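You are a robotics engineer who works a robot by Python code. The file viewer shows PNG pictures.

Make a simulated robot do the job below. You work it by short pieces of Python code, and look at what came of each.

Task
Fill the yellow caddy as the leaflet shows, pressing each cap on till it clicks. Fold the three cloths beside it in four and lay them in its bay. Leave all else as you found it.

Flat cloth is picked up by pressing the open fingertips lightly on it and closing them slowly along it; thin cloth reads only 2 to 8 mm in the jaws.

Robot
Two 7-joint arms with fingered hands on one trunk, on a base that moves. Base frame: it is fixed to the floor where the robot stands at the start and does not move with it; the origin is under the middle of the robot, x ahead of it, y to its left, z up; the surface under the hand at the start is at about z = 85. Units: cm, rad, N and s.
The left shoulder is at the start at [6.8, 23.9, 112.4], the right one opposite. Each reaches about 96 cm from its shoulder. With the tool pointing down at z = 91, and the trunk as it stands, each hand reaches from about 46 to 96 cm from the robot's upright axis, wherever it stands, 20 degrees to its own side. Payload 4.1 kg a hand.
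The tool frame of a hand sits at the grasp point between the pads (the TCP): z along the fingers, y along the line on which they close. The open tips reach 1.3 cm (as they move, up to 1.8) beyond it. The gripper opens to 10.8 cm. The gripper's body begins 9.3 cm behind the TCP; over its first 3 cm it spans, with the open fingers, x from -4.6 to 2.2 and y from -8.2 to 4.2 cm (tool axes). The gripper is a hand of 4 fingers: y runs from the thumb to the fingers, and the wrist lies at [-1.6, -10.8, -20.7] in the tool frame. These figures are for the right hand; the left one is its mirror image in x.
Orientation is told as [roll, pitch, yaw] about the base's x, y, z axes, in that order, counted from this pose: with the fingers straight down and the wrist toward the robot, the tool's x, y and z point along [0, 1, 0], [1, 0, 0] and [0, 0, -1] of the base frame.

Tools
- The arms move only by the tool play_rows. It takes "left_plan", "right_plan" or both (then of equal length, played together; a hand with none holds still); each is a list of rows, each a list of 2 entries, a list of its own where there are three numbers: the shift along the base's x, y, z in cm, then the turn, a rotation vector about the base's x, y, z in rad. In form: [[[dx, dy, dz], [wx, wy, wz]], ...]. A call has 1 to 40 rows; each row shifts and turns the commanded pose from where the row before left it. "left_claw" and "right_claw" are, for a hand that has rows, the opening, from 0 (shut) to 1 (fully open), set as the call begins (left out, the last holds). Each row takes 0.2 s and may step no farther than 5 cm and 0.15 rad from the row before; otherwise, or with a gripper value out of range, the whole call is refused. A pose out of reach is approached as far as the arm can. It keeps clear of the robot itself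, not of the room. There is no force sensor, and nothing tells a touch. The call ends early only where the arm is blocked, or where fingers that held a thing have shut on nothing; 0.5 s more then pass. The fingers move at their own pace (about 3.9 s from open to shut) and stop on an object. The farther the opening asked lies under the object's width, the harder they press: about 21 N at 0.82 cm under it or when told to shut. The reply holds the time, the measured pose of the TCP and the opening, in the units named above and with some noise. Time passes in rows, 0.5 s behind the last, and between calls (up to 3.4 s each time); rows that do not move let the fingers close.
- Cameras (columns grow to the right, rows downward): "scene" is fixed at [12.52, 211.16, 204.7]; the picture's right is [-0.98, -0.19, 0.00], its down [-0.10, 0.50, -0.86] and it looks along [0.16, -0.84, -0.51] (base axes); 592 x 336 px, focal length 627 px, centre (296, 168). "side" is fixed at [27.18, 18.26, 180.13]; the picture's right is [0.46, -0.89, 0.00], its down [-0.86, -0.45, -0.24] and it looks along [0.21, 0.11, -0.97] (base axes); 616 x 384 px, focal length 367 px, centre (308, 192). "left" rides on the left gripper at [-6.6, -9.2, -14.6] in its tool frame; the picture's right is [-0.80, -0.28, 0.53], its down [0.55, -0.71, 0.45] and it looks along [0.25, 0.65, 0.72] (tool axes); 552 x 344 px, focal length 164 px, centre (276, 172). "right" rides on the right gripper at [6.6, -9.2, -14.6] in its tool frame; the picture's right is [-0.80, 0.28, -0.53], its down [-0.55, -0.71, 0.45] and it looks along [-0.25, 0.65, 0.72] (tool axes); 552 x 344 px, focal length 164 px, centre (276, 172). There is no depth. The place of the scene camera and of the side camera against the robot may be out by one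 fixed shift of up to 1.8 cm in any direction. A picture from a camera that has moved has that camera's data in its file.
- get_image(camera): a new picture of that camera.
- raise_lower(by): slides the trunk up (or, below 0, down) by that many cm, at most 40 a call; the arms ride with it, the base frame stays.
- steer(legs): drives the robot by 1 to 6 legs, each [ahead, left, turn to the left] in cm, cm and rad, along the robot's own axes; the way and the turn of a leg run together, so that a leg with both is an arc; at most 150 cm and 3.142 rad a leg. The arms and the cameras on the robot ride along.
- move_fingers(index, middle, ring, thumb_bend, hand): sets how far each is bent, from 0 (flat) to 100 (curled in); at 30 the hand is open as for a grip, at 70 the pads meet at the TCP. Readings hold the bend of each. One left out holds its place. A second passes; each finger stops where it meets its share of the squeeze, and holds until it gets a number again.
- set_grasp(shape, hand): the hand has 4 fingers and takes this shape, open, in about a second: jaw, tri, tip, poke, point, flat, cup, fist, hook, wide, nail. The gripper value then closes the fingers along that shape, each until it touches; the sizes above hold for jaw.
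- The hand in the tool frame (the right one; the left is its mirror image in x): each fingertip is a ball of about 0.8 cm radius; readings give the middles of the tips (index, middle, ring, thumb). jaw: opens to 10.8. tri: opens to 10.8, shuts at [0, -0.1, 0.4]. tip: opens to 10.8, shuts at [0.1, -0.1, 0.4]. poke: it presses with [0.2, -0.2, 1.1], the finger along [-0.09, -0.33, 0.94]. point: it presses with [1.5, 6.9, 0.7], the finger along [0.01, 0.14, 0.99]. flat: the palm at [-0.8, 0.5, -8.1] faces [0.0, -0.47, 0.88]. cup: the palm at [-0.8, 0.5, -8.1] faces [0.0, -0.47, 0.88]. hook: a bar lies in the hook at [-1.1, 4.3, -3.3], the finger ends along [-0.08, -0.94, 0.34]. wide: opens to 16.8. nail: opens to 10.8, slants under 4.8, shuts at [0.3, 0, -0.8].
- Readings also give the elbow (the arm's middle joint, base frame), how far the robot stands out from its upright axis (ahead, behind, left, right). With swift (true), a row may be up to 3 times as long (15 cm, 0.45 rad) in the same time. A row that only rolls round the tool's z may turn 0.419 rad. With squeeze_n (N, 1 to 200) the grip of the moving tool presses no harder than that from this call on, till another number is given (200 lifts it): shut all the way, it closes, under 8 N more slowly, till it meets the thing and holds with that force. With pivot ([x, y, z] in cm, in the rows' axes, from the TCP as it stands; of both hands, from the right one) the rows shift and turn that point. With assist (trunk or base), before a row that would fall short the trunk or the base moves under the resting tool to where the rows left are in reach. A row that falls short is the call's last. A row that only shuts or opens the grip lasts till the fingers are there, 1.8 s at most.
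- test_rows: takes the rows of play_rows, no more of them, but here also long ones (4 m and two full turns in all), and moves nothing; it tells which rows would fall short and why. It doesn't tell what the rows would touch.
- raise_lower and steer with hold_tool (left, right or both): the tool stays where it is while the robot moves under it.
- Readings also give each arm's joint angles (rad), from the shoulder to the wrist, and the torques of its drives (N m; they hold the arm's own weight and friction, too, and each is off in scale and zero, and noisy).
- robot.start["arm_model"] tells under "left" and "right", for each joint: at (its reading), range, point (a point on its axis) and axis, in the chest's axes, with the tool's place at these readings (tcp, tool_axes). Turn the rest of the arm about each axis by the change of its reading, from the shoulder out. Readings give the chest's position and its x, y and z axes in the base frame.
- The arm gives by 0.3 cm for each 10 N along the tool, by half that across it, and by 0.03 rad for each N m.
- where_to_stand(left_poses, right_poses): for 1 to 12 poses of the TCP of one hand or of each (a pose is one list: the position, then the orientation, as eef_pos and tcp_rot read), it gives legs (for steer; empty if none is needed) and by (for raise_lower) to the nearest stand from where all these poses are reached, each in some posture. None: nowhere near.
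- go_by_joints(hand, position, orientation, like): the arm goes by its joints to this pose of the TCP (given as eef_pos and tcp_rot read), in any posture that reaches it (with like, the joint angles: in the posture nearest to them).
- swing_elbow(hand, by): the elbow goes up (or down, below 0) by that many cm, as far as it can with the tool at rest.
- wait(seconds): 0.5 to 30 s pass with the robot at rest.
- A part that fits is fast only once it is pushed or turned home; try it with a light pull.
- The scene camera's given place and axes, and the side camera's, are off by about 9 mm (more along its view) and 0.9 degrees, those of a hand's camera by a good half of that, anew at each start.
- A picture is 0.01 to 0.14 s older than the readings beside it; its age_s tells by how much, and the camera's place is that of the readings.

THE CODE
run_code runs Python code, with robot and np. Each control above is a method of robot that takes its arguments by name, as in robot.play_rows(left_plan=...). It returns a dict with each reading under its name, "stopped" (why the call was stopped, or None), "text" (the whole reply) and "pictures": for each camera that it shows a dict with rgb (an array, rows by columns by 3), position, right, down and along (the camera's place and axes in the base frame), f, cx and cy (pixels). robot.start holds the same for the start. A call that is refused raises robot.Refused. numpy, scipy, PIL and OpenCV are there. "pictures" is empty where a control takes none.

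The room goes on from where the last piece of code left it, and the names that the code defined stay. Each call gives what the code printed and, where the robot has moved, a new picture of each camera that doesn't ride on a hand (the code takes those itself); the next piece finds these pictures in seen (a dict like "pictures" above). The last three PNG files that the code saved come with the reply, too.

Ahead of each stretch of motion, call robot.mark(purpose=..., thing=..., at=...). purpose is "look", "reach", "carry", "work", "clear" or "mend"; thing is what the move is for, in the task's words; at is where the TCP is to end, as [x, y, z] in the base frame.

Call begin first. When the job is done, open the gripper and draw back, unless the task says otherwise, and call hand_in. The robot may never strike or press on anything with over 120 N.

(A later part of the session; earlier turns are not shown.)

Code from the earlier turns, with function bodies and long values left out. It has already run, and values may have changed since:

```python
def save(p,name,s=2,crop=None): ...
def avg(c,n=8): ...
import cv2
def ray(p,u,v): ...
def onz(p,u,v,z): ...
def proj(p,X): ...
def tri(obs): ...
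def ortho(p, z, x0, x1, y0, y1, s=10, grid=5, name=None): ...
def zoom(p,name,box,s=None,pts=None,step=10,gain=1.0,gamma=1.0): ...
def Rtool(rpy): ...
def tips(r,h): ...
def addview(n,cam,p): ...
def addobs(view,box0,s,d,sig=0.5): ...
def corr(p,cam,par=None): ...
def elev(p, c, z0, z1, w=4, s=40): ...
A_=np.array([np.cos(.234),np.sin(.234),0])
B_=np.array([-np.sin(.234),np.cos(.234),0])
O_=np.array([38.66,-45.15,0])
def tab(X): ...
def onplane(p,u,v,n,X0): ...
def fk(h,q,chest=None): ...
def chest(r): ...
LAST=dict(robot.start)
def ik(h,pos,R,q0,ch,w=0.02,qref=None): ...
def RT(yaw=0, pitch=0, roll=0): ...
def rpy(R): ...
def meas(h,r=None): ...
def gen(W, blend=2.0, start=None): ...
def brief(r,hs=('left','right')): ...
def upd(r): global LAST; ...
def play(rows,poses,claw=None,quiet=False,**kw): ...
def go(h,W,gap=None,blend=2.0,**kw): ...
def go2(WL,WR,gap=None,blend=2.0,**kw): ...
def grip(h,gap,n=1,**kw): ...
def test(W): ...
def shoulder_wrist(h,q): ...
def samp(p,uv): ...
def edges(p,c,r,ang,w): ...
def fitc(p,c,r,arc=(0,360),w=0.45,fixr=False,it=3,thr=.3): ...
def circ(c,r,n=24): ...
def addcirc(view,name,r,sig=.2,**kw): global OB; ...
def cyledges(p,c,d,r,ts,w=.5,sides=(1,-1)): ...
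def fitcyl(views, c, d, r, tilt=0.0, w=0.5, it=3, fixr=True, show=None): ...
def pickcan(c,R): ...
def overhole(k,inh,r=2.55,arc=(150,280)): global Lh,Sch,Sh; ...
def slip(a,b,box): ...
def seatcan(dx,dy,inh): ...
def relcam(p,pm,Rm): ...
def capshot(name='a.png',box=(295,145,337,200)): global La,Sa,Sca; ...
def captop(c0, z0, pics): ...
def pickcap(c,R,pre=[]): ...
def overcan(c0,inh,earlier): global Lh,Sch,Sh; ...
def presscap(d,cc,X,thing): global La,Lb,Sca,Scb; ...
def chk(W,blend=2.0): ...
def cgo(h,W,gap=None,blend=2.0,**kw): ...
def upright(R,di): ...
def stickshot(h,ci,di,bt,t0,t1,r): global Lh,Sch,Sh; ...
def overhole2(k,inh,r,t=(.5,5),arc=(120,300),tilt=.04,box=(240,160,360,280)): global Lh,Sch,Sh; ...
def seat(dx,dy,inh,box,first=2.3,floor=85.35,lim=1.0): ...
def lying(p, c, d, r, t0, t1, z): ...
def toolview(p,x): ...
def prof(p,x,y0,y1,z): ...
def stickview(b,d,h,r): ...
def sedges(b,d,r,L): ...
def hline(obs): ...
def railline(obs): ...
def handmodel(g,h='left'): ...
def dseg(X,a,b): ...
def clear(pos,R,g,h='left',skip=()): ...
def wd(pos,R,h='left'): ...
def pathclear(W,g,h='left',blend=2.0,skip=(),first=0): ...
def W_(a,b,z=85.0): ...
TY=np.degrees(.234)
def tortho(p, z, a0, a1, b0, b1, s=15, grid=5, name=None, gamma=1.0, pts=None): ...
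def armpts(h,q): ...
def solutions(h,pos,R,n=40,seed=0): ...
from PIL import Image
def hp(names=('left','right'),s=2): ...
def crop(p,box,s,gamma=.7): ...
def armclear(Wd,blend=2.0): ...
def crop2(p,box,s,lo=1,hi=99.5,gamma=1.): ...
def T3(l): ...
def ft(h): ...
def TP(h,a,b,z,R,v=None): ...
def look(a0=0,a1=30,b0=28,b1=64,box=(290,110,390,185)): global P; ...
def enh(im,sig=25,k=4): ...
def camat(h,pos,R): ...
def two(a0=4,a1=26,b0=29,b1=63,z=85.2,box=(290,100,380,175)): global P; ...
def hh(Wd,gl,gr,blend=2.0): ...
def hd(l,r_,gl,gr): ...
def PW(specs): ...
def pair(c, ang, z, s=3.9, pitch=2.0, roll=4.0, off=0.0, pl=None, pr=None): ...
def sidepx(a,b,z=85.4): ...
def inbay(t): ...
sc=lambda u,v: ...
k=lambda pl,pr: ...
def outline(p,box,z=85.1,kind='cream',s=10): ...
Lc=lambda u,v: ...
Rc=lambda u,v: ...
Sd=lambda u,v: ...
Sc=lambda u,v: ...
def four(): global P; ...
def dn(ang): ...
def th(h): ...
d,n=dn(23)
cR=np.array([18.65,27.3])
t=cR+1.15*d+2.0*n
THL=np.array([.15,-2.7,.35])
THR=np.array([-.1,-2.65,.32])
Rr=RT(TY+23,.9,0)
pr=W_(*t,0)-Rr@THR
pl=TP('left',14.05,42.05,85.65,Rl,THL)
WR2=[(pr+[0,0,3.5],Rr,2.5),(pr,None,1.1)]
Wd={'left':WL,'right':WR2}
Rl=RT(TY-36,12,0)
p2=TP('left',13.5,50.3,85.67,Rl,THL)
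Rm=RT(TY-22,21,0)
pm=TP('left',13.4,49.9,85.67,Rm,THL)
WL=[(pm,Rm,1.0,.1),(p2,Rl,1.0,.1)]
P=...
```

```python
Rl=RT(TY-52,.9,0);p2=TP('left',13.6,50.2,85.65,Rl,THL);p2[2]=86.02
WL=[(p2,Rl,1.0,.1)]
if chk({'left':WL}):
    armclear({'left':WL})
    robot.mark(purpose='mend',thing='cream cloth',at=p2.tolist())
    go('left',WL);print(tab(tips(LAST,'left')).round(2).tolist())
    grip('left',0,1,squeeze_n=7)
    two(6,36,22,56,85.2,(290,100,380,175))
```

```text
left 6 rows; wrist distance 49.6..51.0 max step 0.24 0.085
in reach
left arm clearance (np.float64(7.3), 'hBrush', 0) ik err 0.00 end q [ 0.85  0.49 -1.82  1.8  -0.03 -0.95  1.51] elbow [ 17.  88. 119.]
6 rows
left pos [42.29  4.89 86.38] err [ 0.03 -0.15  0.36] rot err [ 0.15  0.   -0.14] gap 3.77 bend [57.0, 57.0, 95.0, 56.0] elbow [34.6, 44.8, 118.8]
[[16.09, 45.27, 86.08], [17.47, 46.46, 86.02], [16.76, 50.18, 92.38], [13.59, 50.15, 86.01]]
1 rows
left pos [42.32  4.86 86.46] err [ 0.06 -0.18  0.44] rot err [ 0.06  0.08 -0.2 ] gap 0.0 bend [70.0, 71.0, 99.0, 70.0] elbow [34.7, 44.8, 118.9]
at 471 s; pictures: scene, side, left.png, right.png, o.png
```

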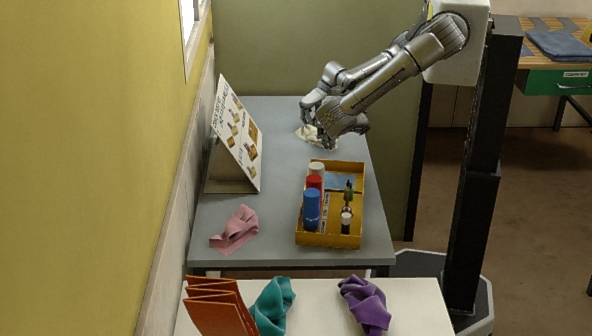

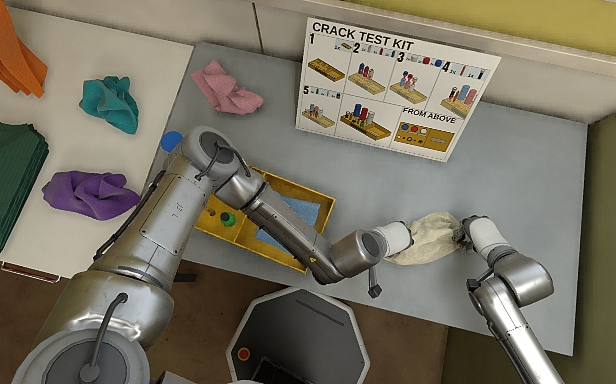

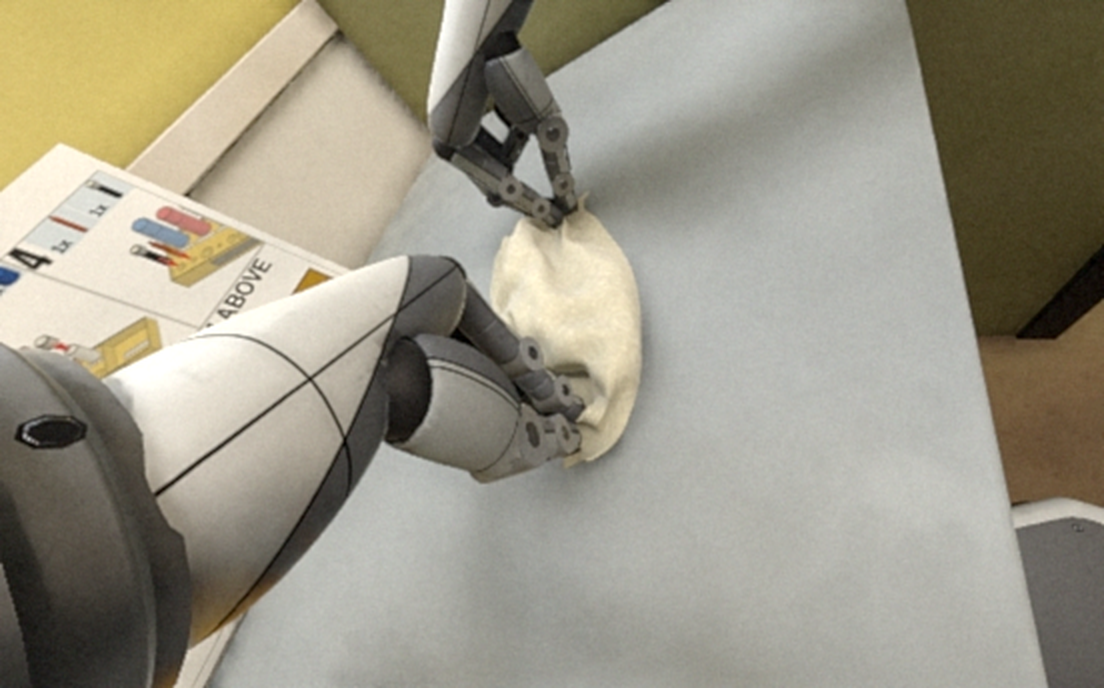

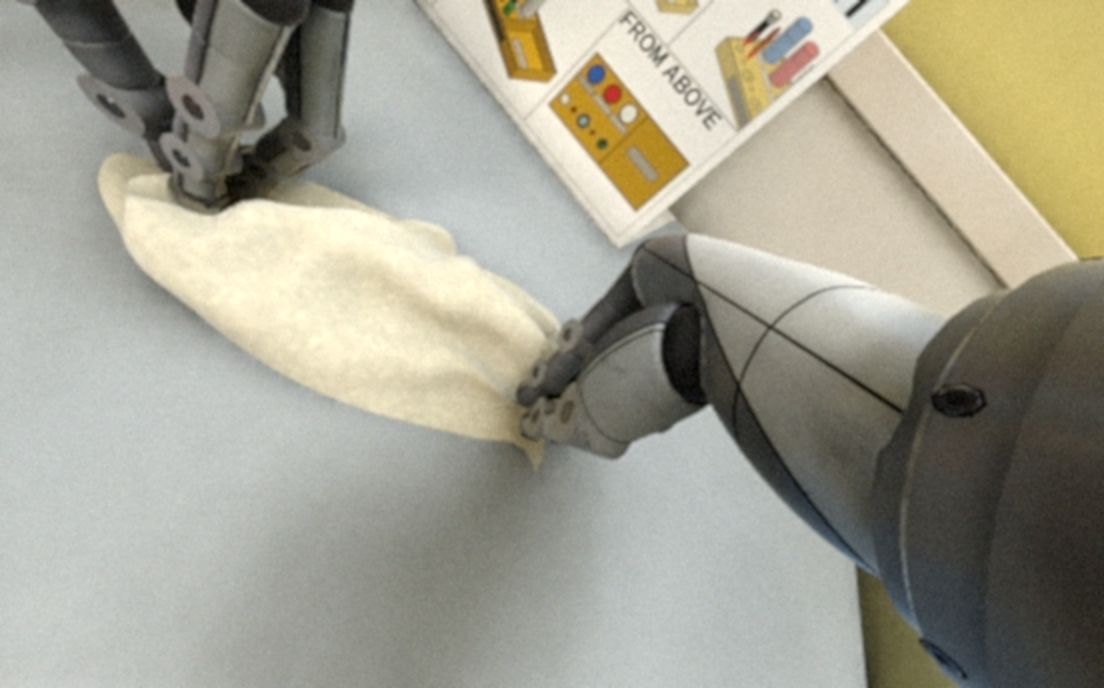

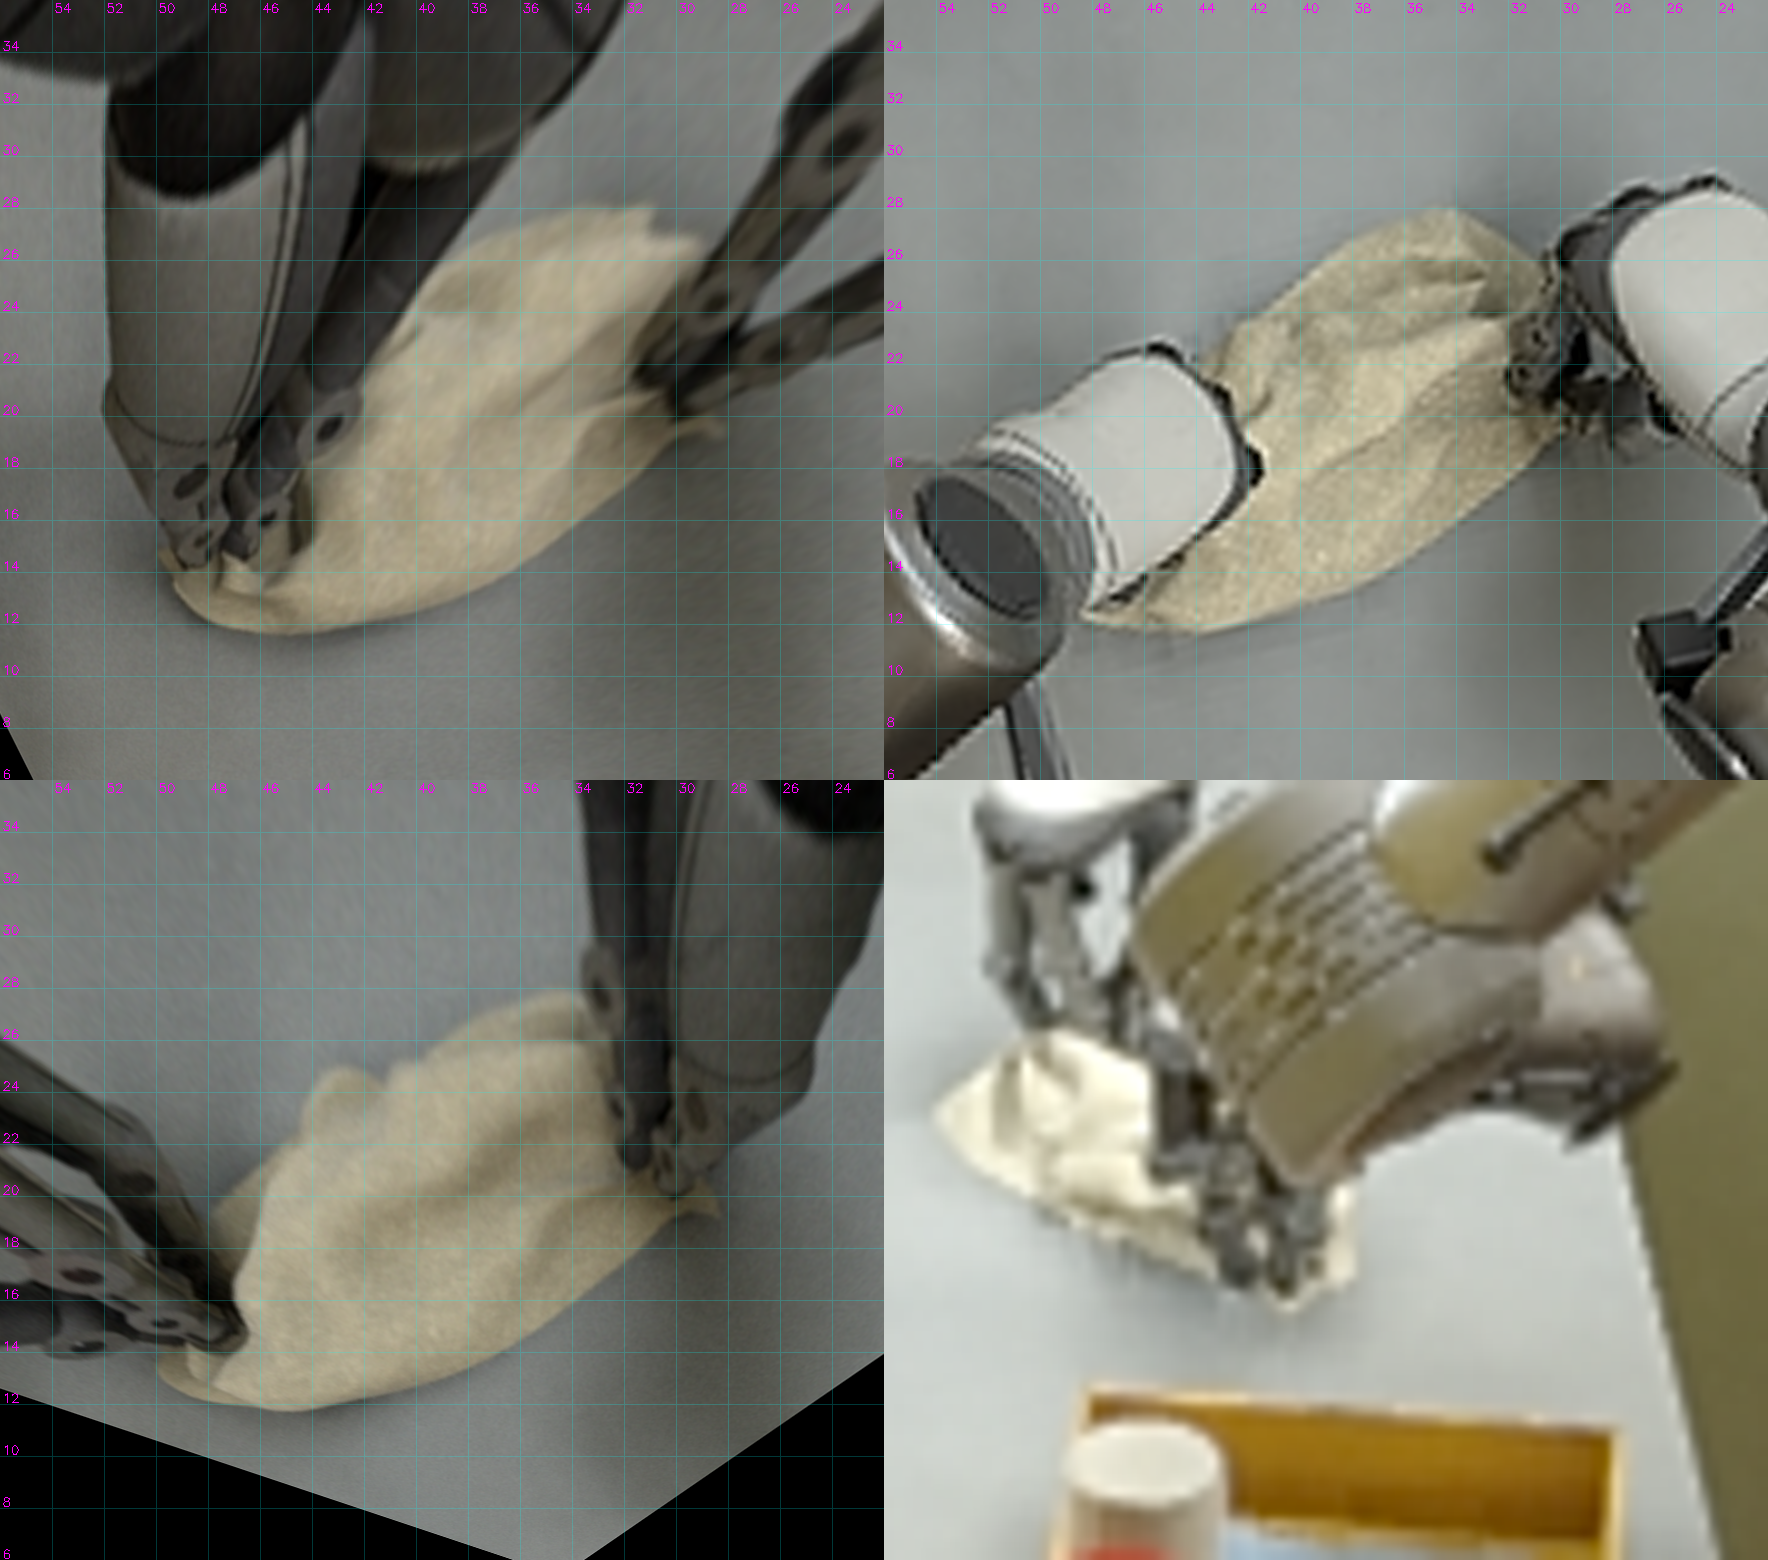

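```python
def edge2(a,b,z,w,yl=-18,yr=10,p=.9,v=2.5,da=0):
    return (W_(a+da,b+w/2,z),RT(TY+yl,p,0),v),(W_(a-da,b-w/2,z),RT(TY+yr,p,0),v)
def EW(l): return [x[0] for x in l],[x[1] for x in l]
WL,WR2=EW([edge2(18.6,39.6,88.5,17.7,-50,22,v=1.0,da=-2.9),edge2(23,43,97,19.0,-28,14,v=2.0,da=-.5)])
Wd={'left':WL,'right':WR2}
if chk(Wd):
    armclear(Wd);hh(Wd,0,0)
    robot.mark(purpose='mend',thing='cream cloth',at=WL[-1][0].tolist())
    go2(WL,WR2)
    look(6,36,26,60)
```

```text
left 11 rows; wrist distance 45.4..51.0 max step 1.86 0.062
right 11 rows; wrist distance 47.3..53.8 max step 1.47 0.022
in reach
left arm clearance (np.float64(10.1), 'hDev', 0) ik err 0.00 end q [ 0.93  0.63 -1.64  2.06  0.17 -1.32  1.66] elbow [ 19.  92. 124.]
right arm clearance (np.float64(6.8), 'partition', 4) ik err 0.00 end q [ 0.35  0.7  -0.78  2.02  0.4  -1.12  0.57] elbow [-16.  13. 114.]
hand to hand (9.0, 11)
11 rows
left pos [48.43 11.03 97.11] err [ 0.06 -0.11  0.11] rot err [-0.09  0.12  0.1 ] gap 0.0 bend [70.0, 71.0, 100.0, 70.0] elbow [36.4, 48.8, 123.9]
right pos [53.91 -7.18 96.85] err [ 0.16 -0.07 -0.15] rot err [0.06 0.14 0.27] gap 0.0 bend [71.0, 71.0, 100.0, 70.0] elbow [19.5, -36.6, 113.7]
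at 474 s; pictures: scene, side, left.png, right.png, z.png
```

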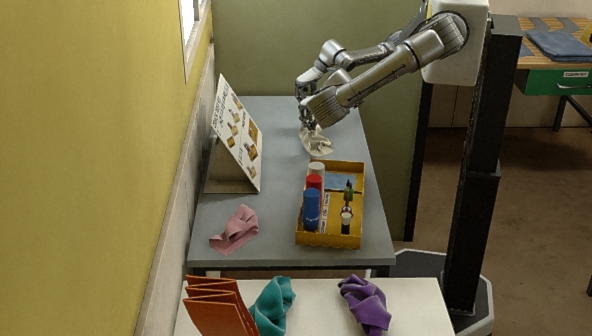

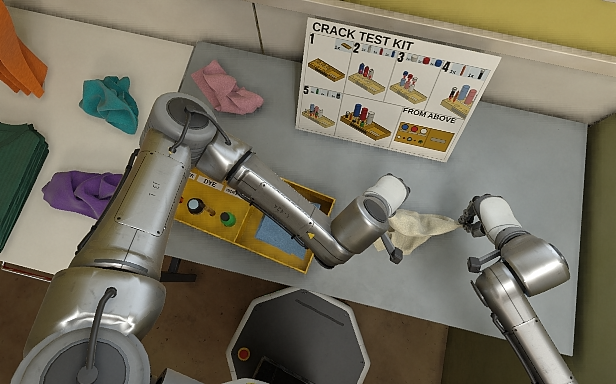

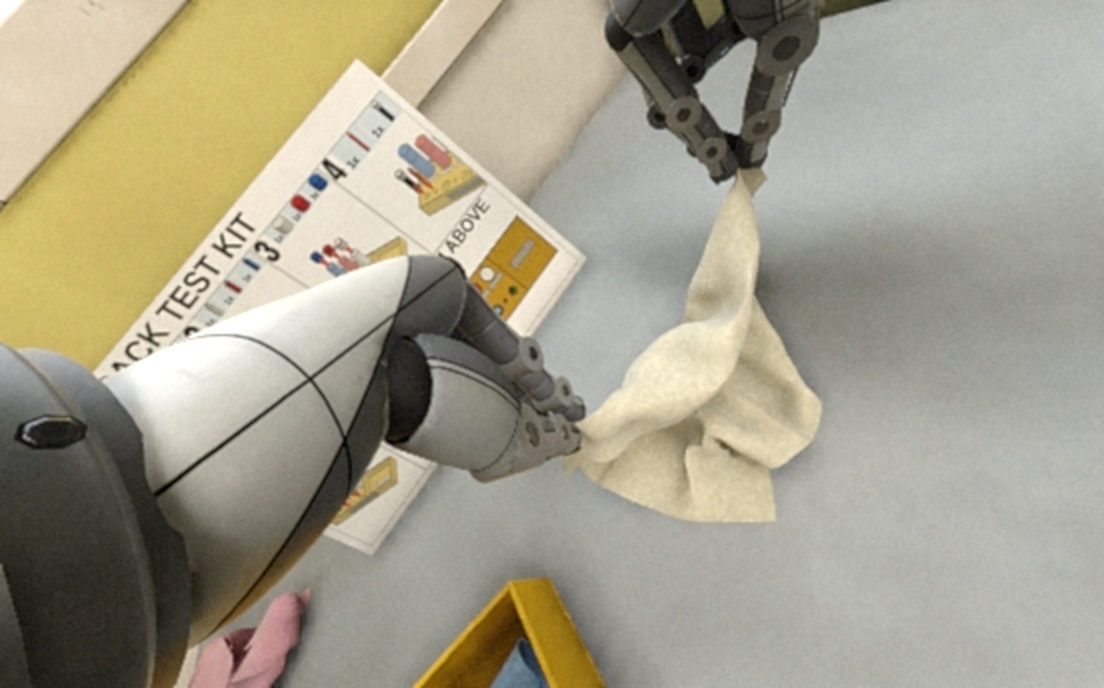

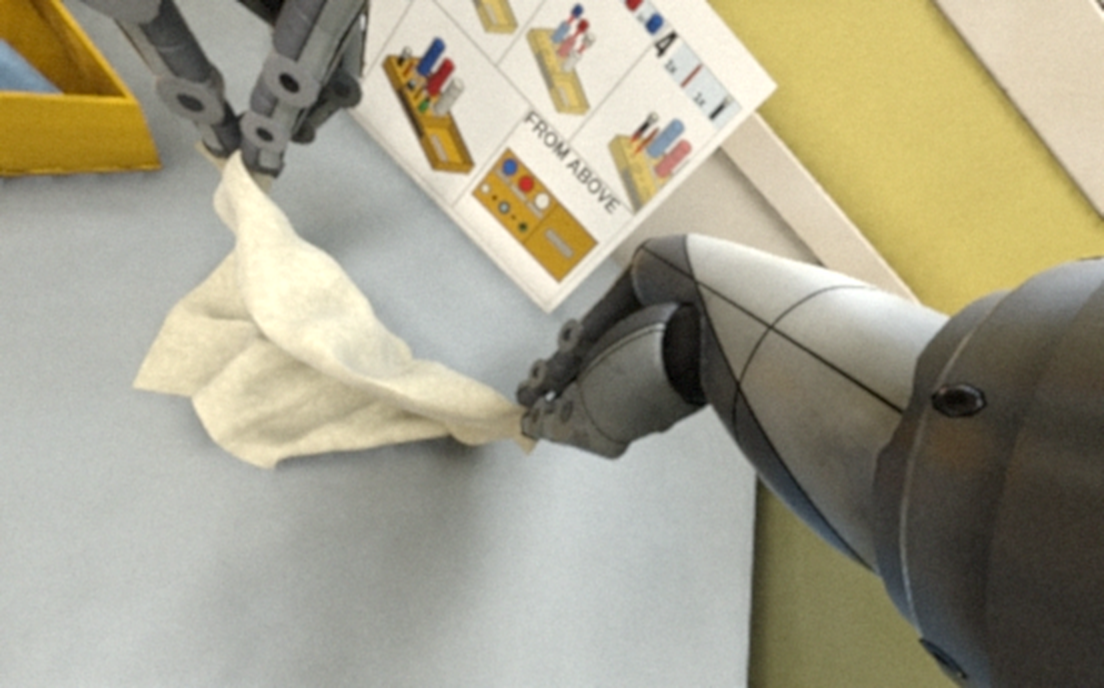

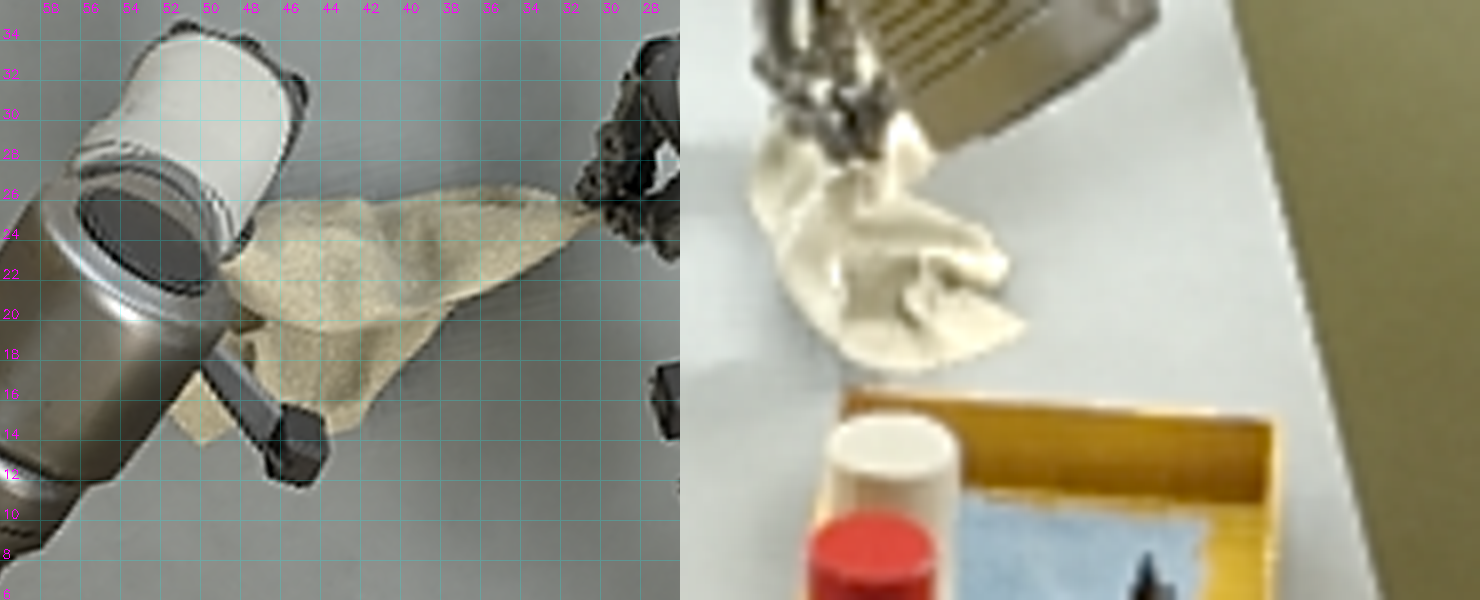

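```python
WL,WR2=EW([edge2(27,45,113.5,20.8,-20,10,v=3.0)])
Wd={'left':WL,'right':WR2}
if chk(Wd):
    armclear(Wd);hh(Wd,0,0)
    robot.mark(purpose='mend',thing='cream cloth',at=WL[-1][0].tolist())
    go2(WL,WR2)
    look(10,40,26,60,(270,70,370,175))
```

```text
left 8 rows; wrist distance 40.4..45.2 max step 2.89 0.023
right 8 rows; wrist distance 43.6..47.1 max step 2.82 0.012
in reach
left arm clearance (np.float64(15.1), 'hDev', 0) ik err 0.00 end q [ 1.16  0.8  -1.42  2.31  0.55 -1.53  1.68] elbow [ 23.  94. 134.]
right arm clearance (np.float64(6.3), 'partition', 8) ik err 0.00 end q [ 0.62  0.72 -0.67  2.2   0.61 -1.5   0.71] elbow [ -7.  11. 119.]
hand to hand (8.4, 7)
8 rows
left pos [ 52.1   14.92 113.56] err [ 0.02 -0.08  0.06] rot err [ 0.25  0.18 -0.28] gap 0.0 bend [70.0, 72.0, 100.0, 70.0] elbow [39.2, 51.9, 134.3]
right pos [ 57.03  -5.34 113.44] err [ 0.13 -0.11 -0.06] rot err [ 0.01 -0.02  0.2 ] gap 0.0 bend [71.0, 71.0, 100.0, 70.0] elbow [28.4, -35.8, 119.5]
at 478 s; pictures: scene, side, left.png, right.png, z.png
```

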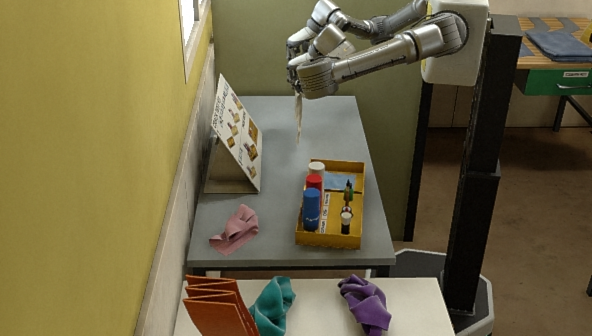

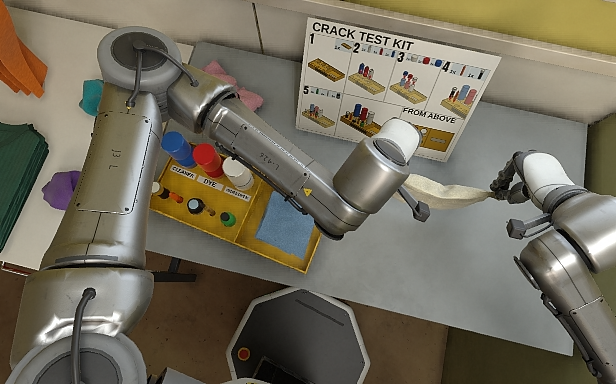

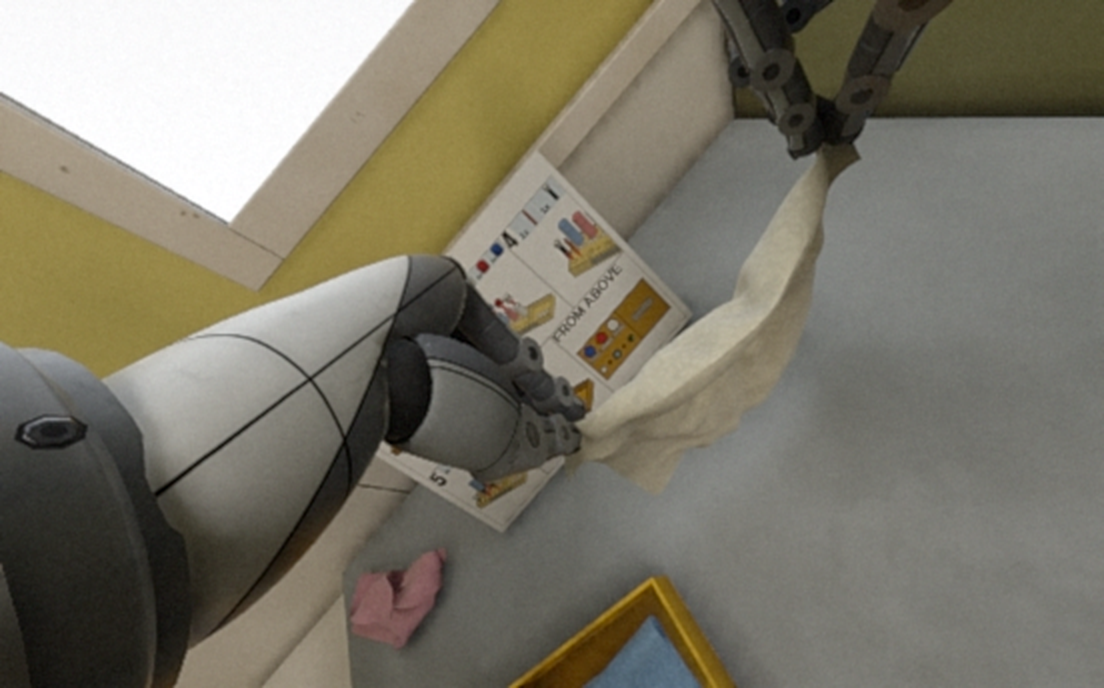

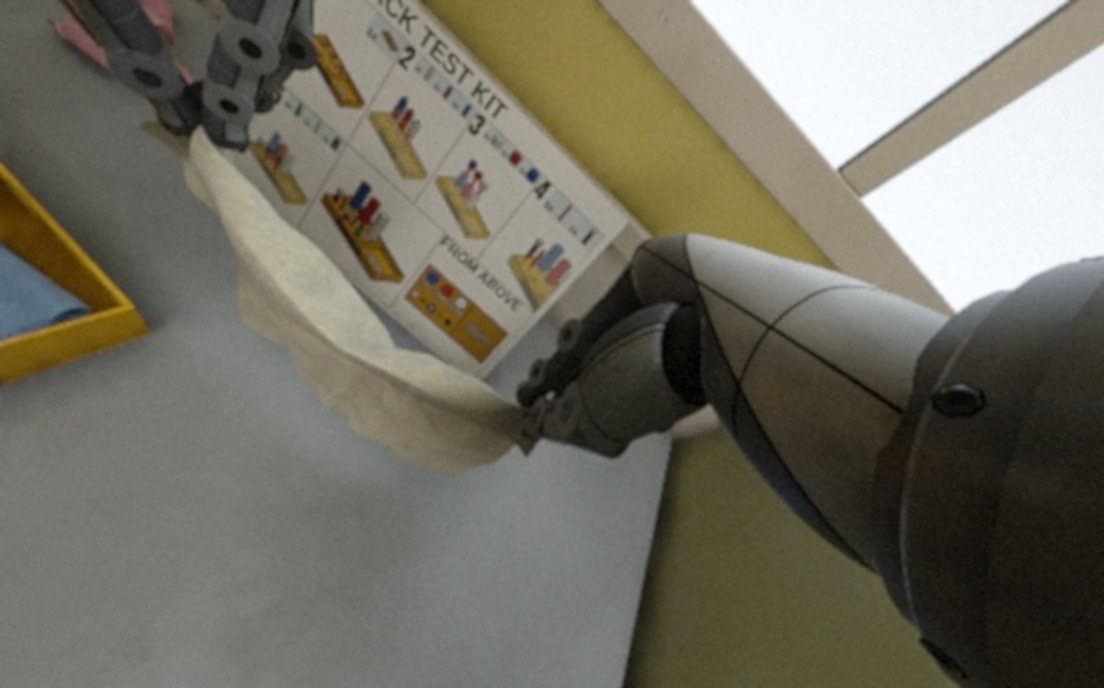

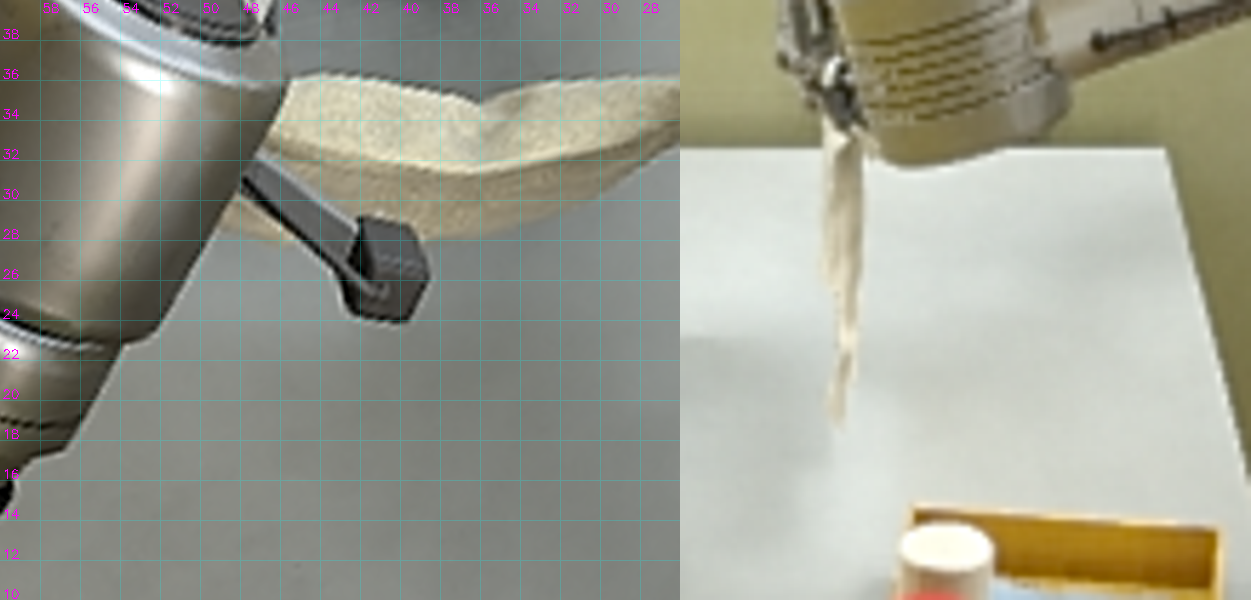

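```python
def vortho(p,a,b0,b1,z0,z1,s=25,g=2):
    zz=z1-(np.arange(int((z1-z0)*s))+.5)/s;bb=b1-(np.arange(int((b1-b0)*s))+.5)/s
    Z,Bb=np.meshgrid(zz,bb,indexing='ij');X=O_+a*A_+Bb[...,None]*B_+Z[...,None]*np.array([0,0,1.])
    uv=proj(p,X).astype(np.float32);im=cv2.remap(np.array(p['rgb'],np.float32),uv[...,0]-.5,uv[...,1]-.5,cv2.INTER_CUBIC)
    im=(255*np.clip(im/np.percentile(im,99.5),0,1)**.9).astype('uint8').copy();ov=im.copy()
    for z in np.arange(np.ceil(z0/g)*g,z1,g): r=int((z1-z)*s);cv2.line(ov,(0,r),(im.shape[1],r),(0,255,255),1);cv2.putText(im,'%g'%z,(2,r-2),0,.42,(255,0,255),1)
    for y in np.arange(np.ceil(b0/g)*g,b1,g): c=int((b1-y)*s);cv2.line(ov,(c,0),(c,im.shape[0]),(0,255,255),1);cv2.putText(im,'%g'%y,(c+2,12),0,.42,(255,0,255),1)
    return cv2.addWeighted(ov,.2,im,.8,0)
P={n:corr(avg(n,8),n) for n in('left','right')}
Image.fromarray(np.hstack([vortho(P['left'],27,28,62,82,116),vortho(P['right'],27,28,62,82,116)])).save('o.png')
Image.fromarray(np.hstack([crop2(P['left'],(270,60,450,260),5,2,99.5),crop2(P['right'],(90,50,270,250),5,2,99.5)])).save('z.png')
```

```text
at 478 s; pictures: o.png, z.png
```

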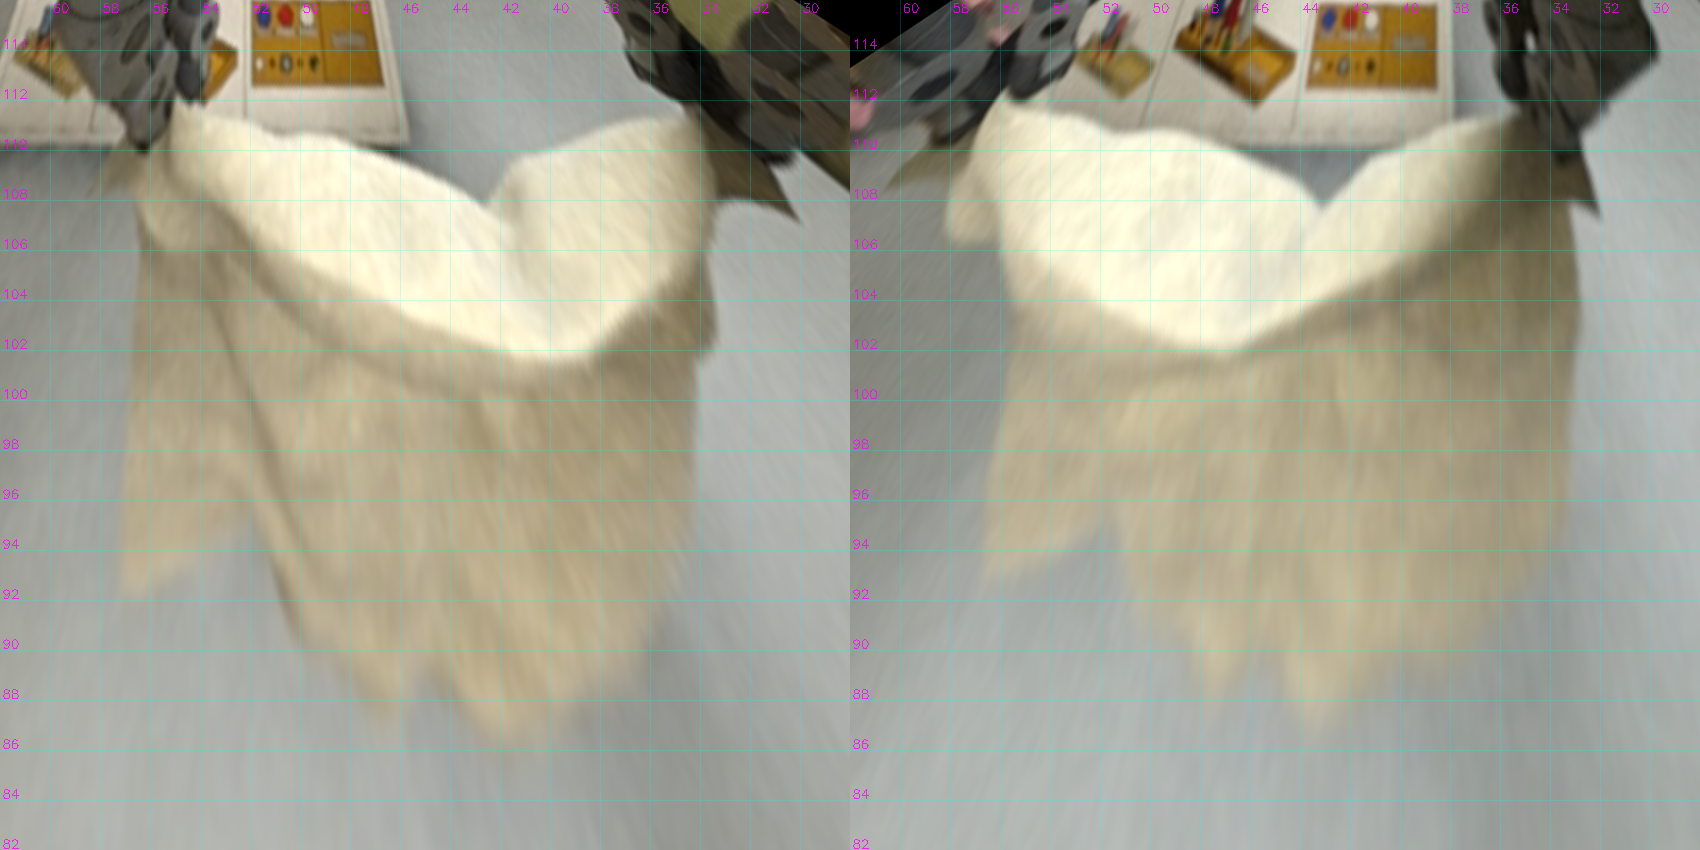

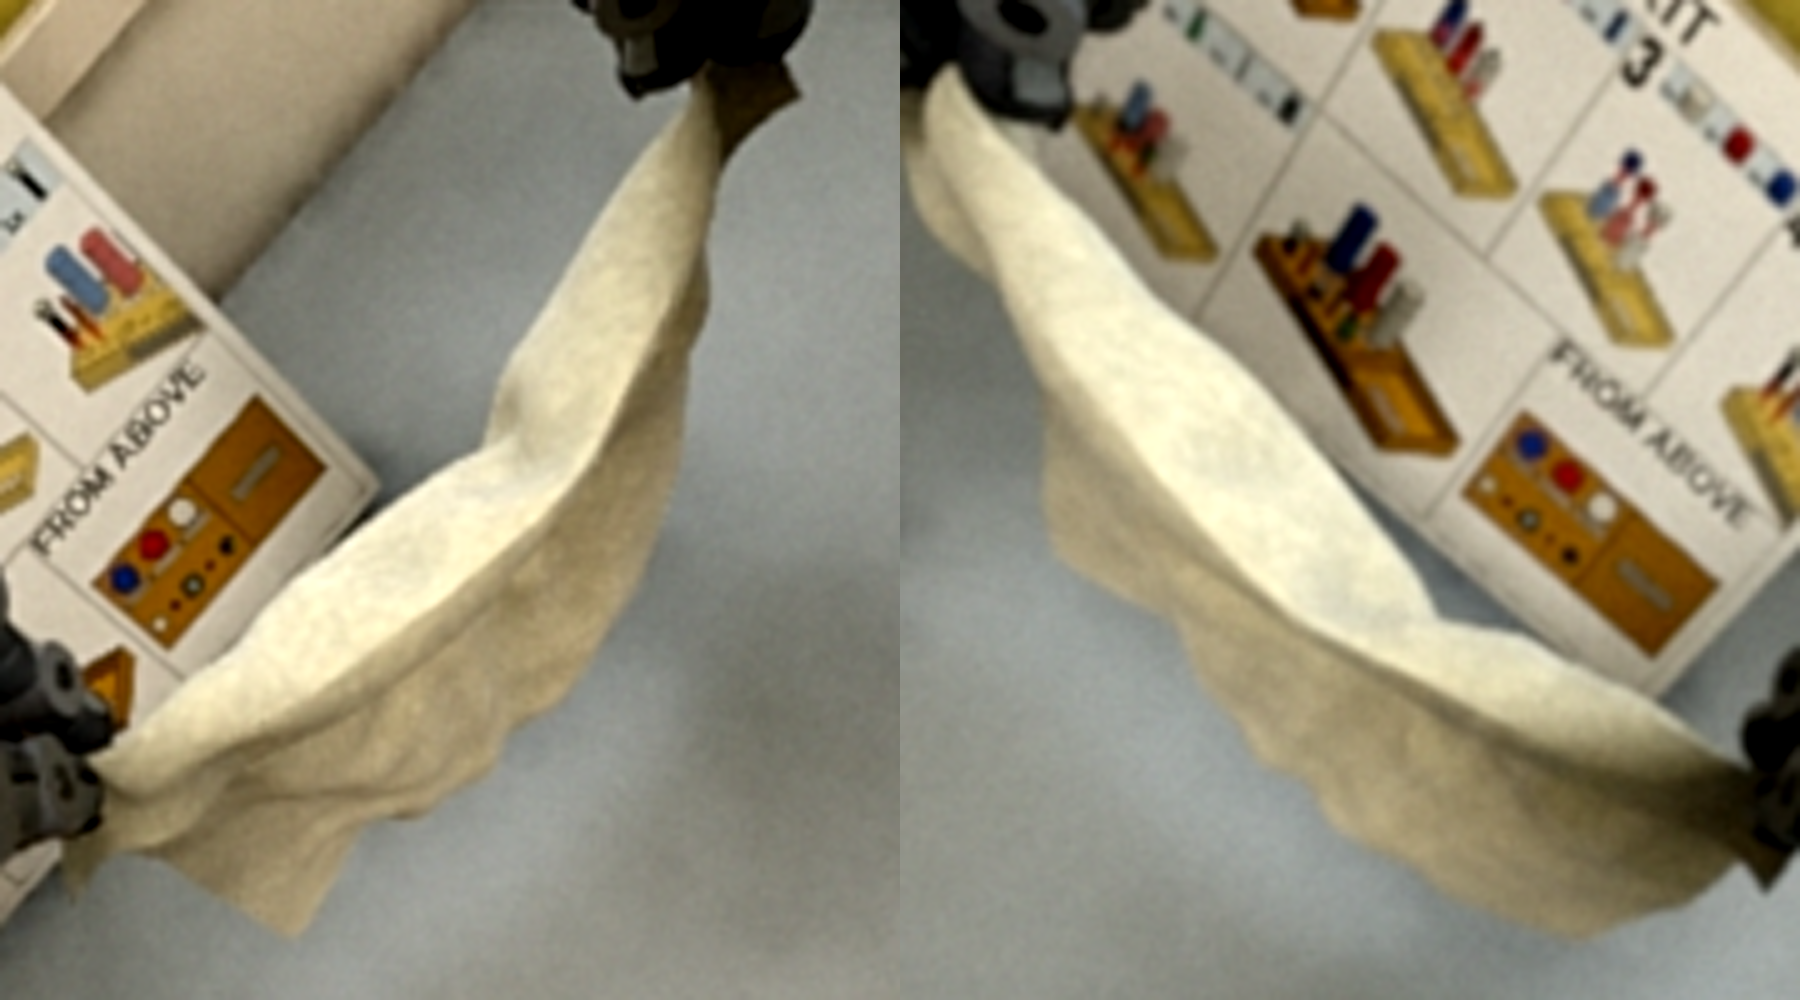

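```python
WL,WR2=EW([edge2(34,45,112.5,23.0,-20,12,v=1.8)])
Wd={'left':WL,'right':WR2}
if chk(Wd):
    armclear(Wd);pathclear(WL,0,'left');pathclear(WR2,0,'right')
    robot.mark(purpose='mend',thing='cream cloth',at=WL[-1][0].tolist())
    go2(WL,WR2)
    P={n:corr(avg(n,6),n) for n in('left','right')}
    Image.fromarray(np.hstack([vortho(P['left'],34,28,62,82,116),vortho(P['right'],34,28,62,82,116)])).save('o.png')
    Image.fromarray(np.hstack([crop2(P['left'],(270,60,450,260),5,2,99.5),crop2(P['right'],(90,50,270,250),5,2,99.5)])).save('z.png')
```

```text
left 6 rows; wrist distance 40.4..45.8 max step 1.79 0.000
right 6 rows; wrist distance 43.5..50.8 max step 1.79 0.009
in reach
left arm clearance (np.float64(25.2), 'hDye', 0) ik err 0.00 end q [ 1.15  0.84 -1.39  2.14  0.58 -1.36  1.55] elbow [ 23.  96. 135.]
right arm clearance (np.float64(6.3), 'partition', 0) ik err 0.00 end q [ 0.71  0.67 -0.68  1.95  0.67 -1.38  0.58] elbow [ -4.  13. 121.]
least clearance ((np.float64(16.48), 'leaflet'), 6)
least clearance ((np.float64(17.39), 'leaflet'), 6)
6 rows
left pos [ 58.72  17.62 112.56] err [ 0.09 -0.07  0.06] rot err [-0.16  0.12 -0.23] gap 0.0 bend [70.0, 72.0, 100.0, 70.0] elbow [38.4, 53.5, 135.2]
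right pos [ 64.09  -4.74 112.42] err [ 0.12 -0.06 -0.08] rot err [ 0.18 -0.12  0.21] gap 0.0 bend [70.0, 71.0, 100.0, 70.0] elbow [31.6, -33.5, 120.7]
at 482 s; pictures: scene, side, o.png, z.png
```

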